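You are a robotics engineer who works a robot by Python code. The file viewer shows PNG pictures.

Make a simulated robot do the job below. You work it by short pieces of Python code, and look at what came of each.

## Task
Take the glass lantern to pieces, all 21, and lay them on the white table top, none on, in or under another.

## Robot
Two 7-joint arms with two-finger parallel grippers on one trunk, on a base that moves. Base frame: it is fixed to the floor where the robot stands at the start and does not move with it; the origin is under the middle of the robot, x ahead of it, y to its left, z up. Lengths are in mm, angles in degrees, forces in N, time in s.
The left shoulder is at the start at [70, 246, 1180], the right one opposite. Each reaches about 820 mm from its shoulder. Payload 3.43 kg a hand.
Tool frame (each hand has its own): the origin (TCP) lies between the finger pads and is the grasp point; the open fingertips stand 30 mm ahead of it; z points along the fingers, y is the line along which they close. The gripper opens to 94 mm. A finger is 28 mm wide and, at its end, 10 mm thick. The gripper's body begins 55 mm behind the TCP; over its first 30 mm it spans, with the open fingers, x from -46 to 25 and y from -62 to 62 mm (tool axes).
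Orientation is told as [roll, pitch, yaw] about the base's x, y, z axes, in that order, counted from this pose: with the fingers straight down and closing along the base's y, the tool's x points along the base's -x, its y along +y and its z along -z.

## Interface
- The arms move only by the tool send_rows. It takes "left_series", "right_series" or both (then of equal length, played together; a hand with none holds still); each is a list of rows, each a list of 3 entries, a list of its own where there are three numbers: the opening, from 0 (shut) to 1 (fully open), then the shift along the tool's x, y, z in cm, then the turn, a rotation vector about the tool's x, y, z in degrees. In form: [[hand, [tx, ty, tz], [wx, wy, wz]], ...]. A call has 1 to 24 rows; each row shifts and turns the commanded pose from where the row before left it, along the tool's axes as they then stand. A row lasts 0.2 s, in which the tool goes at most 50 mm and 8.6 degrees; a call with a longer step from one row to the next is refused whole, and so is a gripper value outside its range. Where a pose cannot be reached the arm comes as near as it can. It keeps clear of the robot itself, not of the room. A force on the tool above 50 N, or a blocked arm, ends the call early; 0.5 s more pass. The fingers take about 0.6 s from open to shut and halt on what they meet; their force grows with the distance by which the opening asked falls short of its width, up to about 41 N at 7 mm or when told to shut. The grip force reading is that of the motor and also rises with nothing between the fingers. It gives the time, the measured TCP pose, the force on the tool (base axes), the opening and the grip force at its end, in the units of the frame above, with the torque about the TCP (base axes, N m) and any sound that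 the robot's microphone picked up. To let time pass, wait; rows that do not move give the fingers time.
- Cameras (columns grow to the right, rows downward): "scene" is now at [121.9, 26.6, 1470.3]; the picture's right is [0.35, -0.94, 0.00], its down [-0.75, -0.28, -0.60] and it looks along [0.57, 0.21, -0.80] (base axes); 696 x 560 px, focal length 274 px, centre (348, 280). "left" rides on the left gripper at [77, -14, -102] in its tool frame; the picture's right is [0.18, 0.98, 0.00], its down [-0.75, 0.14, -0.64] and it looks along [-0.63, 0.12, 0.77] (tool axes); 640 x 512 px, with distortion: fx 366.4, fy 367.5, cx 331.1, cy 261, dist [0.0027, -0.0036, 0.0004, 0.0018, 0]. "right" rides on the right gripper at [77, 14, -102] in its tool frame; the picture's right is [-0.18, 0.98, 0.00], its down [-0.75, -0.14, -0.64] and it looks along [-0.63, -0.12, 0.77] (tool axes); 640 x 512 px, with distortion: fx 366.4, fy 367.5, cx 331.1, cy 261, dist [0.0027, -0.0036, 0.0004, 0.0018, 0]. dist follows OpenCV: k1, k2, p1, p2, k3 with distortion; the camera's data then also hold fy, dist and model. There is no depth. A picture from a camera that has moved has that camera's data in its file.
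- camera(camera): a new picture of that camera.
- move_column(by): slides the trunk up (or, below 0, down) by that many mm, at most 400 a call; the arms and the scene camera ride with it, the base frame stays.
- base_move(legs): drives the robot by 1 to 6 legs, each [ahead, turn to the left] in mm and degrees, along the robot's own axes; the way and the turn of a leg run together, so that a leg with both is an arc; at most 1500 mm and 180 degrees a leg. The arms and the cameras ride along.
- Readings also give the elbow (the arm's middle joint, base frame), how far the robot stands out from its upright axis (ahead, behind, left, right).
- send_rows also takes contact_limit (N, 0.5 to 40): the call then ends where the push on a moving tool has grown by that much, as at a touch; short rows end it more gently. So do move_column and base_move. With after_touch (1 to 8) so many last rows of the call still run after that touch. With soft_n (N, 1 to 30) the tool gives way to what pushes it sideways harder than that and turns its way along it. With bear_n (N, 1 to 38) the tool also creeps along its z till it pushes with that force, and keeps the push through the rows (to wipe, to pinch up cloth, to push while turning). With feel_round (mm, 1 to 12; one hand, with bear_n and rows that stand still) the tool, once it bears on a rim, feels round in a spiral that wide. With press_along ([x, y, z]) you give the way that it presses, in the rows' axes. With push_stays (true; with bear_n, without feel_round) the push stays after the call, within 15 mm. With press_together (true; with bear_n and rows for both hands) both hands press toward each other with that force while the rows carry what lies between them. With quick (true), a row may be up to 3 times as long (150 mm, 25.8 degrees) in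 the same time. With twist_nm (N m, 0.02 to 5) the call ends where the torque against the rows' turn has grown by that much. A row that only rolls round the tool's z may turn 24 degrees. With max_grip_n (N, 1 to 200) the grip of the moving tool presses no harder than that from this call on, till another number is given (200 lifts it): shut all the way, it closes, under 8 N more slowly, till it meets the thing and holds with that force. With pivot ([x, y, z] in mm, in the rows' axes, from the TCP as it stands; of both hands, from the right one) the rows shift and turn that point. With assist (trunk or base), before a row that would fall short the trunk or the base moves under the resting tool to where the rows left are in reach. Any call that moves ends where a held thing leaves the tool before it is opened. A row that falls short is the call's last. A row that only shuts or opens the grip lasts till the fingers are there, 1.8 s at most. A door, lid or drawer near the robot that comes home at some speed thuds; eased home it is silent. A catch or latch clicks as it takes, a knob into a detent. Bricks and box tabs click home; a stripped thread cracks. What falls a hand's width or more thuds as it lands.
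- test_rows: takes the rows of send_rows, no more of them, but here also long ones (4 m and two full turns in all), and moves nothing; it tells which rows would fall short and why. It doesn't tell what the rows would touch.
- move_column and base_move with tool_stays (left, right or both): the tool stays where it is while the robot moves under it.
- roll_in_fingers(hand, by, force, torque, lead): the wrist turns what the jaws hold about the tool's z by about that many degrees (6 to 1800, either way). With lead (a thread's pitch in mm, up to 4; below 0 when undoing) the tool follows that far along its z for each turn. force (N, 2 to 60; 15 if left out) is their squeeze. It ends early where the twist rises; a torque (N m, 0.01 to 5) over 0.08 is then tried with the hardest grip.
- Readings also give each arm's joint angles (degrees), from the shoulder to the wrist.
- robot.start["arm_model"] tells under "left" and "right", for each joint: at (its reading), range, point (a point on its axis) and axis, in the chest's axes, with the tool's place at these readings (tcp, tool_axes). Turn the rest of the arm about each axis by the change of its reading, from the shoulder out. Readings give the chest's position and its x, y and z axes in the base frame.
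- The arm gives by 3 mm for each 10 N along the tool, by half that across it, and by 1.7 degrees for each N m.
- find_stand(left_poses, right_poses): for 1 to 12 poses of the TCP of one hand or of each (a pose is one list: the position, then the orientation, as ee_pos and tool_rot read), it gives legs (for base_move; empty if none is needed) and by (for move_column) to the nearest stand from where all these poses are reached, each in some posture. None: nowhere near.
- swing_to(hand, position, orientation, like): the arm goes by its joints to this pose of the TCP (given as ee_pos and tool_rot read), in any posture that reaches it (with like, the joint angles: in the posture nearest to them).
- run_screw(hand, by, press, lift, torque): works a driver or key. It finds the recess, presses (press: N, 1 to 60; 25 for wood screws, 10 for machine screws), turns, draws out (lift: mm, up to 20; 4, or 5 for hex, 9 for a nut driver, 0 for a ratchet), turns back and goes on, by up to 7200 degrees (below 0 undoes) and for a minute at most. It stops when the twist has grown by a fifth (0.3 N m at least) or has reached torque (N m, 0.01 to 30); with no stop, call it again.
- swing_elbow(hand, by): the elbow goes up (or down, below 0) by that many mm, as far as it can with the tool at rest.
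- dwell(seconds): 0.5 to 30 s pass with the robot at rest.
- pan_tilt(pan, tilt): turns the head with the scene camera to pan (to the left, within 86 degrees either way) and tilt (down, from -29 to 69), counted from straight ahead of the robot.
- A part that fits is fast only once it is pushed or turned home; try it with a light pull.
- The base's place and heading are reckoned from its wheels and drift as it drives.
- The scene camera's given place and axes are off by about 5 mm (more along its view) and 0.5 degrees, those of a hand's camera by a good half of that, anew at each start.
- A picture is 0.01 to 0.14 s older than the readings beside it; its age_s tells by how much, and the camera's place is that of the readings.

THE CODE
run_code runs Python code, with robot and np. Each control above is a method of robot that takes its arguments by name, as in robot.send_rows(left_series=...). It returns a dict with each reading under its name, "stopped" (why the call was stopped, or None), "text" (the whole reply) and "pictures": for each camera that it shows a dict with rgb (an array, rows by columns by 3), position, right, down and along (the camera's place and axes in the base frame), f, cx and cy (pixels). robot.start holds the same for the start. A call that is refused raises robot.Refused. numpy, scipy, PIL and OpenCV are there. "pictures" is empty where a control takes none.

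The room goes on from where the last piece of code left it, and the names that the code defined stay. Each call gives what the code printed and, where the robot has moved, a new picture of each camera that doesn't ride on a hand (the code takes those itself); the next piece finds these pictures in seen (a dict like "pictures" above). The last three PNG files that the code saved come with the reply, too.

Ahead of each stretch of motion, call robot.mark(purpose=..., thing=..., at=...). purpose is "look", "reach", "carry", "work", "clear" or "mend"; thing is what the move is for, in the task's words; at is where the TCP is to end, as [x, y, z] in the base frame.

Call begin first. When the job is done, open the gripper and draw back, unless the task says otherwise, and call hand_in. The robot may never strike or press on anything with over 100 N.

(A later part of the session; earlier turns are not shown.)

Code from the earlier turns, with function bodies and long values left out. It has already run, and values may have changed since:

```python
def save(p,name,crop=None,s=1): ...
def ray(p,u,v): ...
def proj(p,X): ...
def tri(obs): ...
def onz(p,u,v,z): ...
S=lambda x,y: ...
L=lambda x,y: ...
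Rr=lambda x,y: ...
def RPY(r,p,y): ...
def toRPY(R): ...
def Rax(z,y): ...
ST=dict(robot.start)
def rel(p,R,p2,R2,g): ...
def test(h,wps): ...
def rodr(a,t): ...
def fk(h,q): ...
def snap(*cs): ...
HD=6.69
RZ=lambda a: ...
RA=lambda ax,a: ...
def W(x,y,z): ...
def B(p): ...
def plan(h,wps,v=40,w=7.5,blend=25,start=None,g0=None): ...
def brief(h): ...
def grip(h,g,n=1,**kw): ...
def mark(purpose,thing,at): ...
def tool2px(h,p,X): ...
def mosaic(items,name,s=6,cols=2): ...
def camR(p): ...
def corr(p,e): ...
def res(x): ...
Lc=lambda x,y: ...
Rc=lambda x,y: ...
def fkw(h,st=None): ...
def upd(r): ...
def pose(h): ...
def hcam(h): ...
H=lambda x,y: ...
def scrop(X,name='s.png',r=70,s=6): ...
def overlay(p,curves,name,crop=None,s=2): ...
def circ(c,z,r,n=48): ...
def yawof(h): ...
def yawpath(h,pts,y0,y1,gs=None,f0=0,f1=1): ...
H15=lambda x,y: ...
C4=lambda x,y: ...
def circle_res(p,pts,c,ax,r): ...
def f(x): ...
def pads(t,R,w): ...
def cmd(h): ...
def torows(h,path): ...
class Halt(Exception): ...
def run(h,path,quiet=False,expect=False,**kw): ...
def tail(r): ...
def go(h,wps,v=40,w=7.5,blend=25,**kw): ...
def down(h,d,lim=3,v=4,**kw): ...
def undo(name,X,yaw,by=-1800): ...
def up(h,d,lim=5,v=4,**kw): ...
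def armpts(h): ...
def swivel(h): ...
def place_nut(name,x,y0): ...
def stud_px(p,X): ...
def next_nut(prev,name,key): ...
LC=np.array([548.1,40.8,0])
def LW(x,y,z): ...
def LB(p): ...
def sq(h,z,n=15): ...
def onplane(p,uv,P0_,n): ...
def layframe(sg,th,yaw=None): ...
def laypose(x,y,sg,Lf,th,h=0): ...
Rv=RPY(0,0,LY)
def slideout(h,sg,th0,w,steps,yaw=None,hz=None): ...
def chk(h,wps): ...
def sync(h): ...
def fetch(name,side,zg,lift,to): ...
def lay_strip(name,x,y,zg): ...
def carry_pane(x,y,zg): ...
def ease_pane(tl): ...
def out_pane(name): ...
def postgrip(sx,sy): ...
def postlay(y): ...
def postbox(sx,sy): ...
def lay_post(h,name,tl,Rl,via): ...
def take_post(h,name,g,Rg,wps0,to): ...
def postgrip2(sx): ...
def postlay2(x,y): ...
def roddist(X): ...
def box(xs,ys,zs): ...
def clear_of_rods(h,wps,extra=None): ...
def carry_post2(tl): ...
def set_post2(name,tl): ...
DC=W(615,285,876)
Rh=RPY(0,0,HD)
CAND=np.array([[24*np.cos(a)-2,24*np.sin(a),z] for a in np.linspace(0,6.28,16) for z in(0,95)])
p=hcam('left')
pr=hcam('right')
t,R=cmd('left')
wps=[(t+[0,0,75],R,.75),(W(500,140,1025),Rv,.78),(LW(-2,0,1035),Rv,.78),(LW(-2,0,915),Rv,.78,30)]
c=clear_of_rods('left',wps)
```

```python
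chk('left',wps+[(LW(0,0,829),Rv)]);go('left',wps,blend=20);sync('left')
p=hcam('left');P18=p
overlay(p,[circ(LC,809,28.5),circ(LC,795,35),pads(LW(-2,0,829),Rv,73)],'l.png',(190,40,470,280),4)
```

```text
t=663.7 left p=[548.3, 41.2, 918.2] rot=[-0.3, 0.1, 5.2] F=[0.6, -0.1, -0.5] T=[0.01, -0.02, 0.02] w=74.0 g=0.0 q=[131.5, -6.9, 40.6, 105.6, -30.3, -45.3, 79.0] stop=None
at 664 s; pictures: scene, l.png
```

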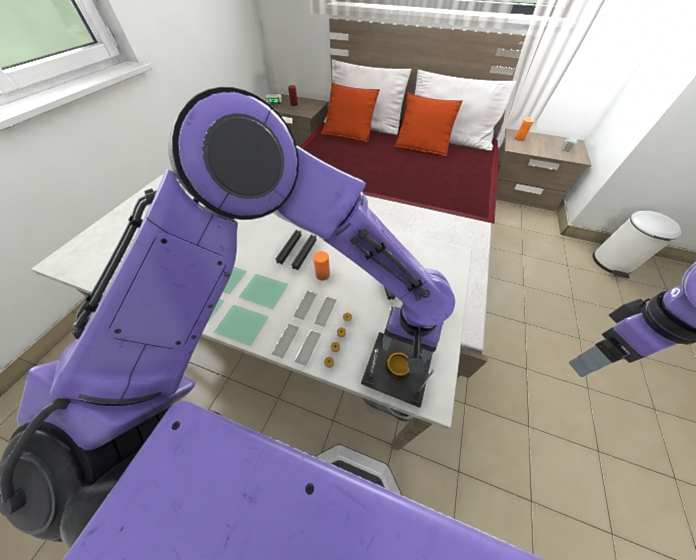

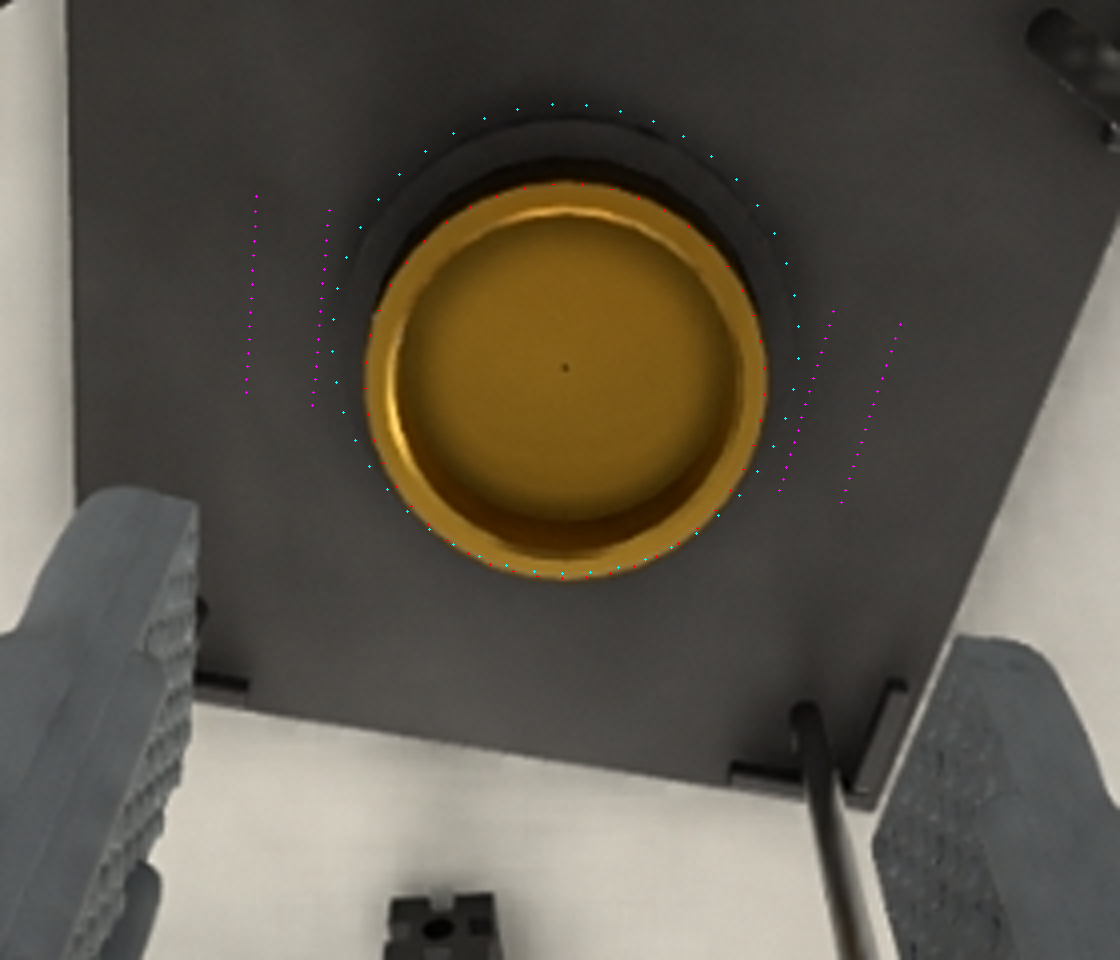

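```python
go('left',[(LW(-2.5,0,880),Rv,.70),(LW(-2.5,0,828),Rv)],v=8,contact_limit=3,expect=True);t=pose('left')[0];print(LB(t).tolist())
assert t[2]<833
grip('left',0,n=3,max_grip_n=25);print(ST['left_mean force'])
assert 53<ST['left_width']<60
DH=W(600,175,817);mark('carry','candle holder',DH)
t,R=cmd('left');ZH=pose('left')[0][2]
r=run('left',[(t+[0,0,z],R,0) for z in (1.5,3,4.5,6,8,11,14,18)],contact_limit=4,expect=True)
p=hcam('left');save(p,'l.png',None,1.5)
p=hcam('right');save(p,'r.png',(440,50,640,330),3)
```

```text
t=667.8 left p=[545.5, 37.2, 829.2] rot=[-0.3, 0.1, 5.2] F=[-0.5, 0.8, 0.8] T=[0.0, 0.01, 0.01] w=67.8 g=0.0 q=[119.0, -13.4, 34.7, 99.6, -40.8, -36.5, 82.5] stop=None 
[-3.1, -2.8, 828.9]
t=668.9 left p=[545.4, 39.9, 829.2] rot=[0.0, 0.1, 5.4] F=[0.2, 4.2, 0.8] T=[0.1, 0.01, 0.02] w=57.5 g=24.4 q=[119.1, -13.6, 34.6, 99.6, -40.6, -36.8, 82.7] stop=None
[-0.67, 3.25, 0.37]
t=670.9 left p=[546.6, 38.1, 846.2] rot=[-0.1, 0.1, 5.3] F=[-0.9, 0.1, -1.7] T=[-0.05, -0.01, 0.0] w=57.5 g=24.3 q=[121.5, -12.1, 36.0, 101.0, -39.1, -38.3, 82.1] stop=None
at 671 s; pictures: scene, l.png, r.png
```

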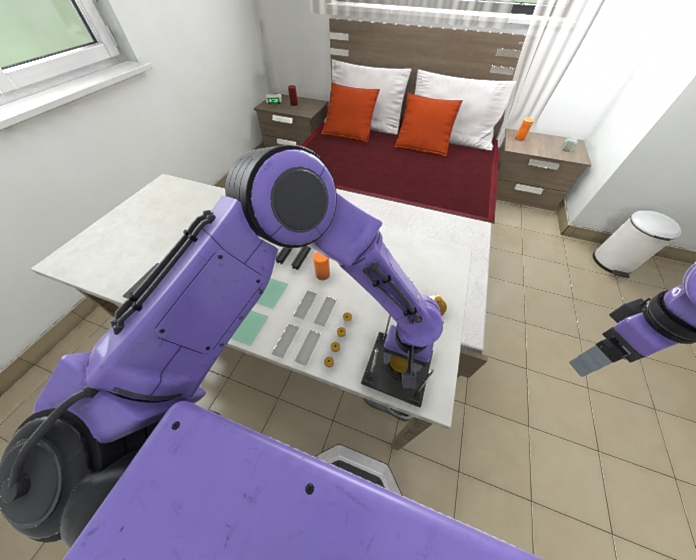

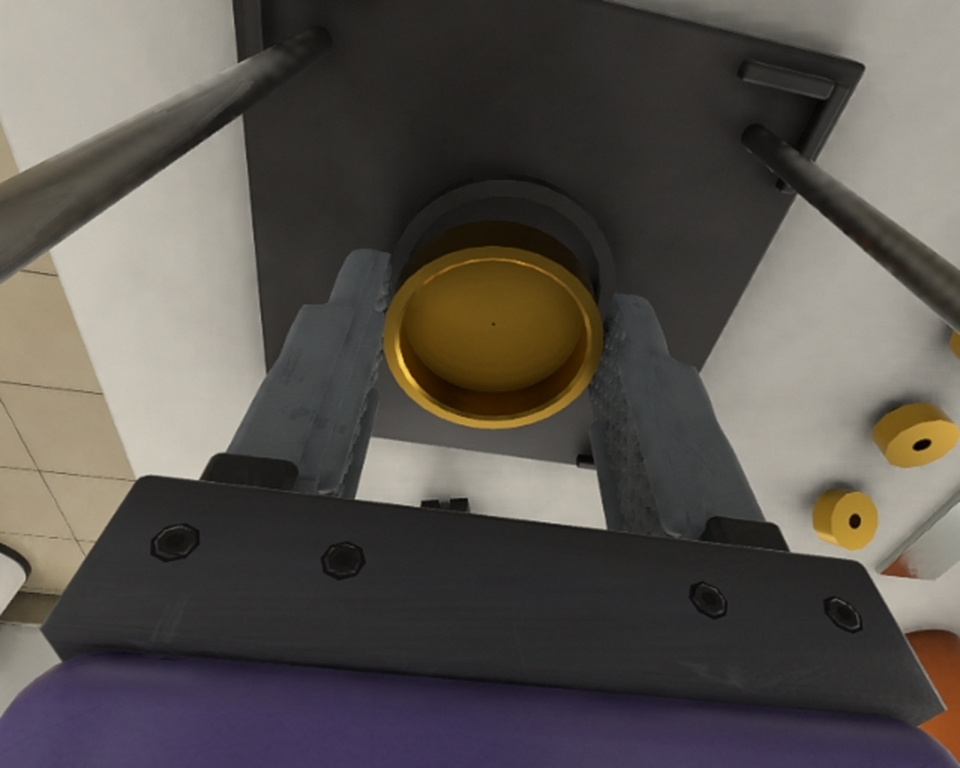

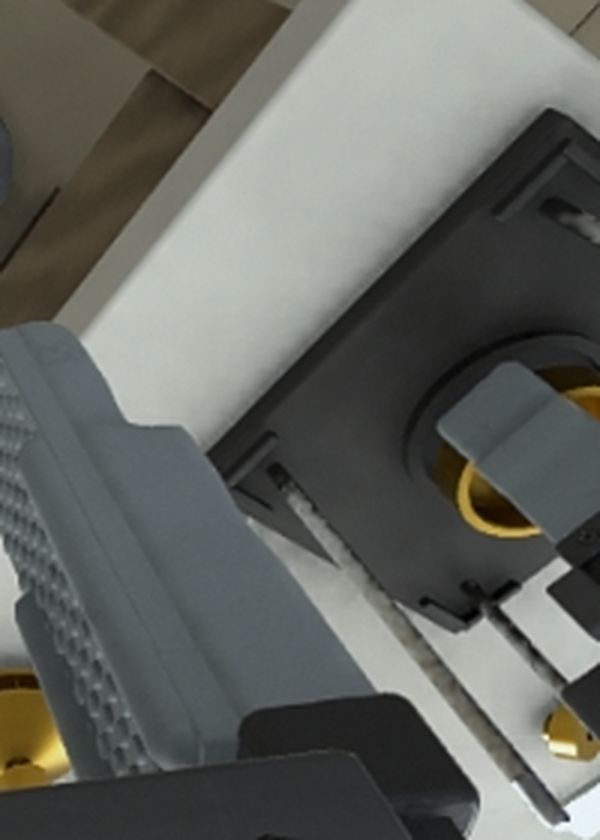

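```python
CUP=np.array([[29*np.cos(a)-3,29*np.sin(a),z] for a in np.linspace(0,6.28,16) for z in(20,38)])
wps=[(LW(-3,0,915),Rv,None,15),(LW(-3,5,950),Rv,None,22),(LW(-2,125,950),Rv),(W(600,175,895),Rh),(W(600,175,828),Rh,None,22)]
c=clear_of_rods('left',wps,CUP);print(c);assert min(c.values())>6
chk('left',wps);go('left',wps,v=32,blend=20)
down('left',20,3,v=3);print(pose('left')[0])
t,R=cmd('left');PL=W(500,260,1080)
mark('clear','candle holder',PL);grip('left',.8)
p=hcam('left');save(p,'a.png',None,1.5)
wps=[(t+[0,0,130],R,.85),(PL,Rh,1)]
chk('left',wps);go('left',wps)
p=hcam('left');save(p,'l.png',None,2)
q=snap('scene');save(q,'s.png',(100,200,480,430),3.4)
```

```text
{'cam': 18, 'body': 10, 'fing': 35, 'load': 23}
t=675.6 left p=[724.4, 250.9, 826.7] rot=[0.1, -0.1, 6.8] F=[-0.3, 0.7, -1.5] T=[0.0, 0.01, -0.01] w=57.5 g=24.1 q=[101.9, 12.4, 33.0, 65.1, -32.2, -58.7, 46.4] stop=None 
t=677.4 left p=[724.5, 252.5, 816.8] rot=[0.1, -0.1, 6.8] F=[0.8, 0.6, -2.0] T=[-0.01, 0.01, 0.02] w=57.5 g=23.8 q=[100.4, 11.9, 32.7, 63.9, -32.2, -57.8, 45.9] stop=stopped in row 6 (left hand): the force on the tool changed by as much as was asked; the commanded pose now lies on the row's line, as far along as the tool got 
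[724.23934488 251.96874752 816.88662574]
t=677.9 left p=[723.4, 250.8, 816.2] rot=[0.1, -0.1, 6.8] F=[0.0, 0.0, -0.2] T=[0.0, 0.0, -0.01] w=75.3 g=0.0 q=[100.4, 11.9, 32.6, 64.1, -32.3, -57.7, 45.9] stop=None
t=680.3 left p=[615.6, 327.6, 1079.9] rot=[-0.1, 0.2, 6.8] F=[0.2, -0.5, -0.4] T=[-0.03, 0.0, 0.0] w=92.2 g=0.1 q=[149.9, 36.0, 26.1, 102.3, -23.6, -80.7, 53.6] stop=None
at 680 s; pictures: scene, a.png, l.png, s.png
```

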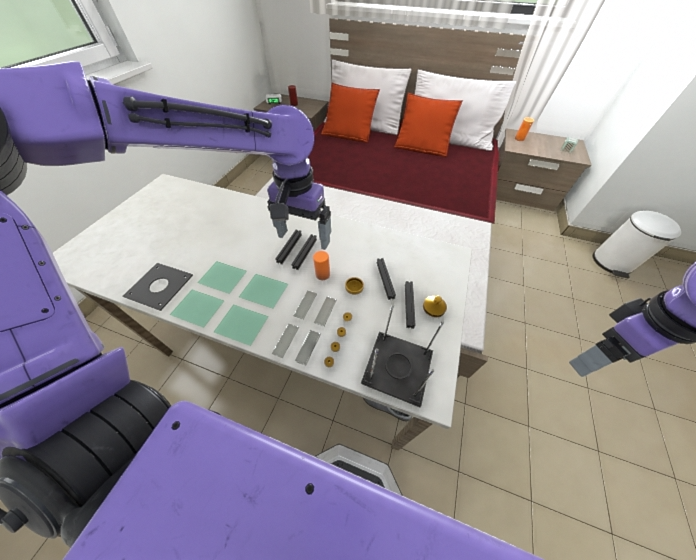

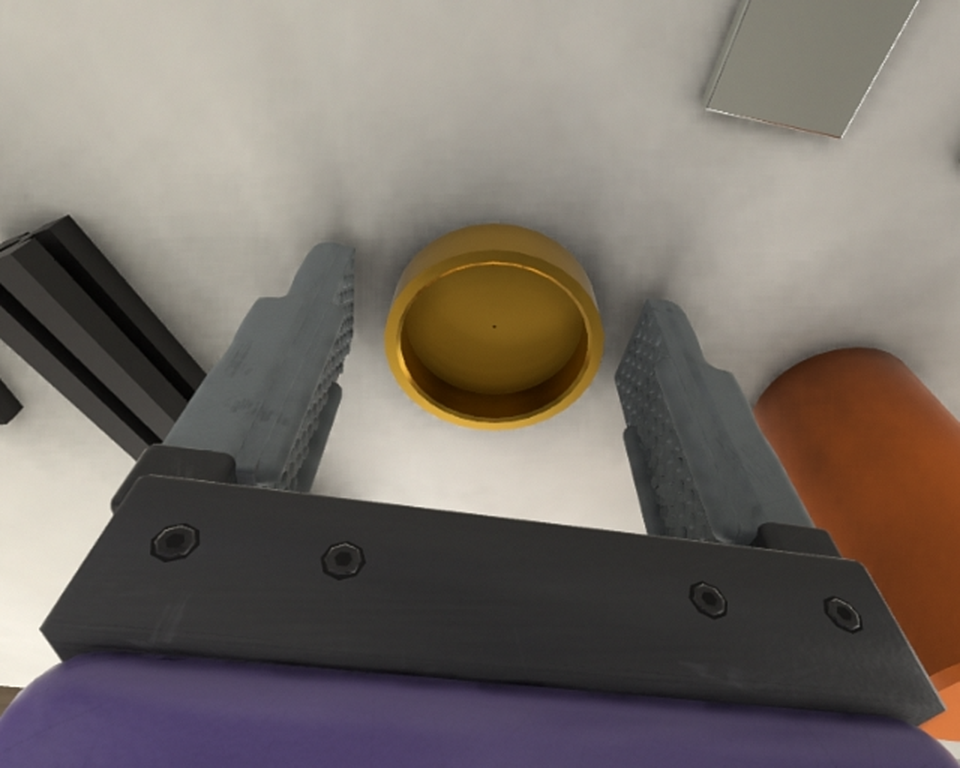

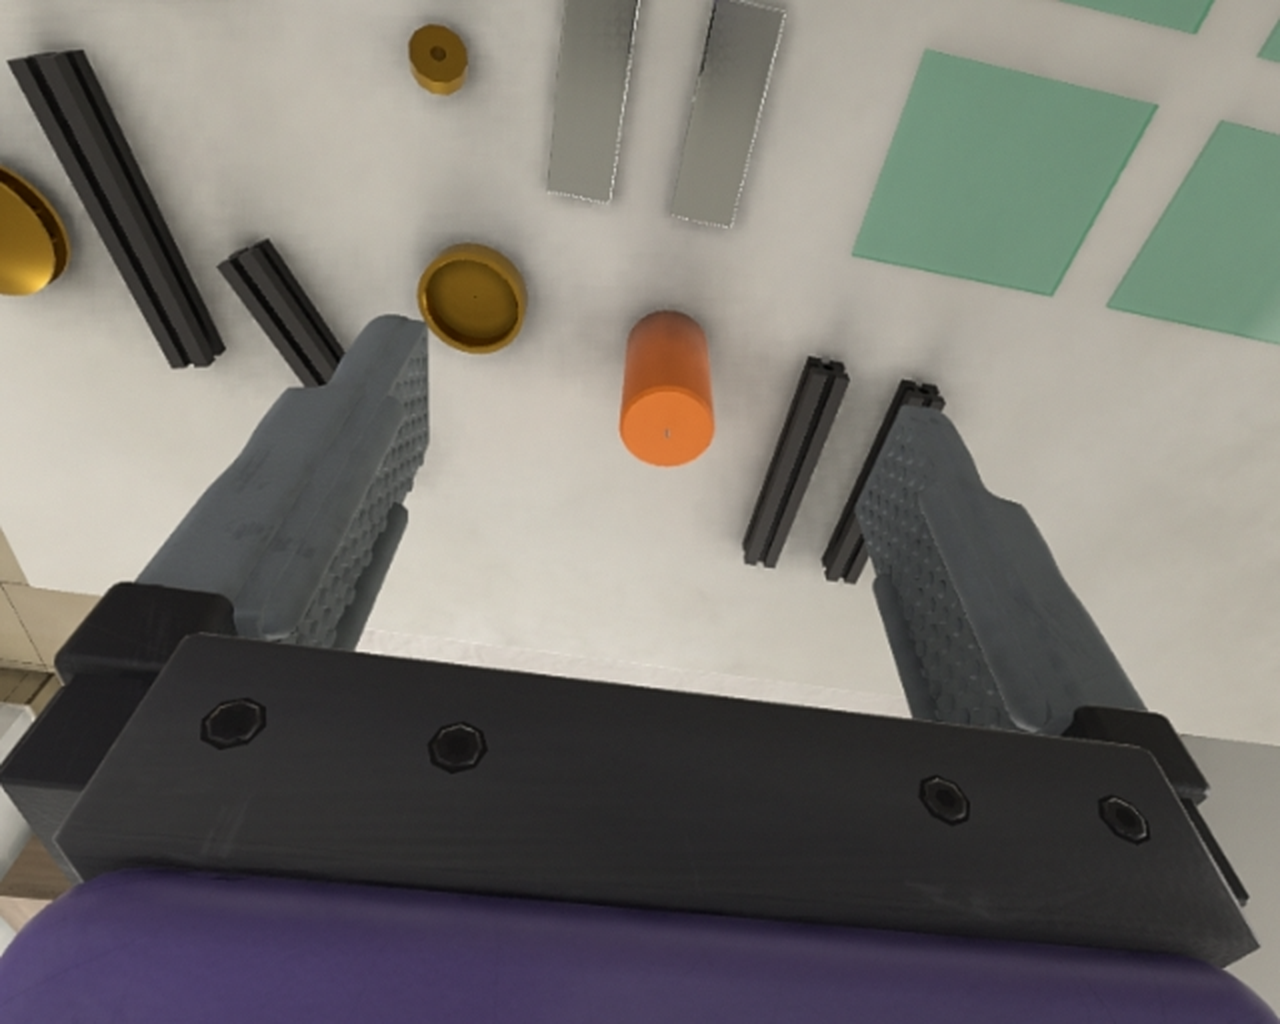

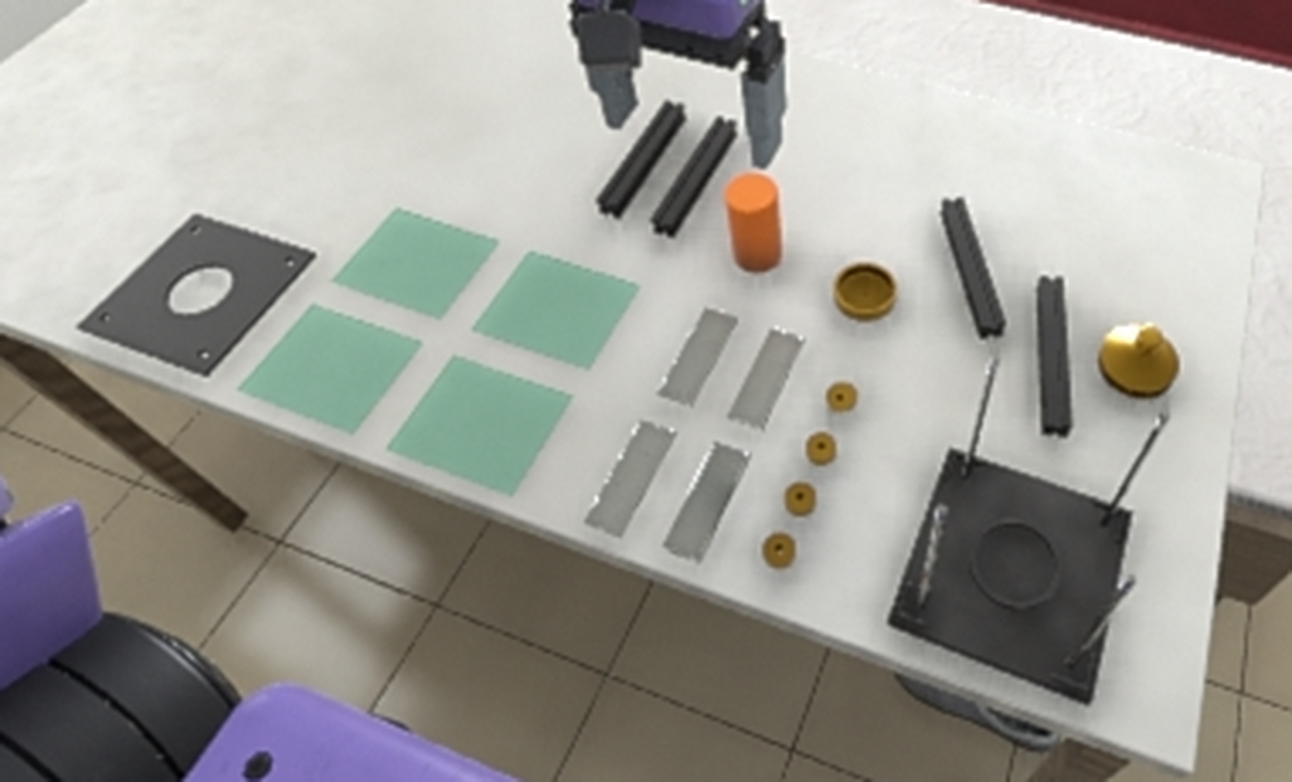

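Request:
hand_in()

```text
Handed in.
```

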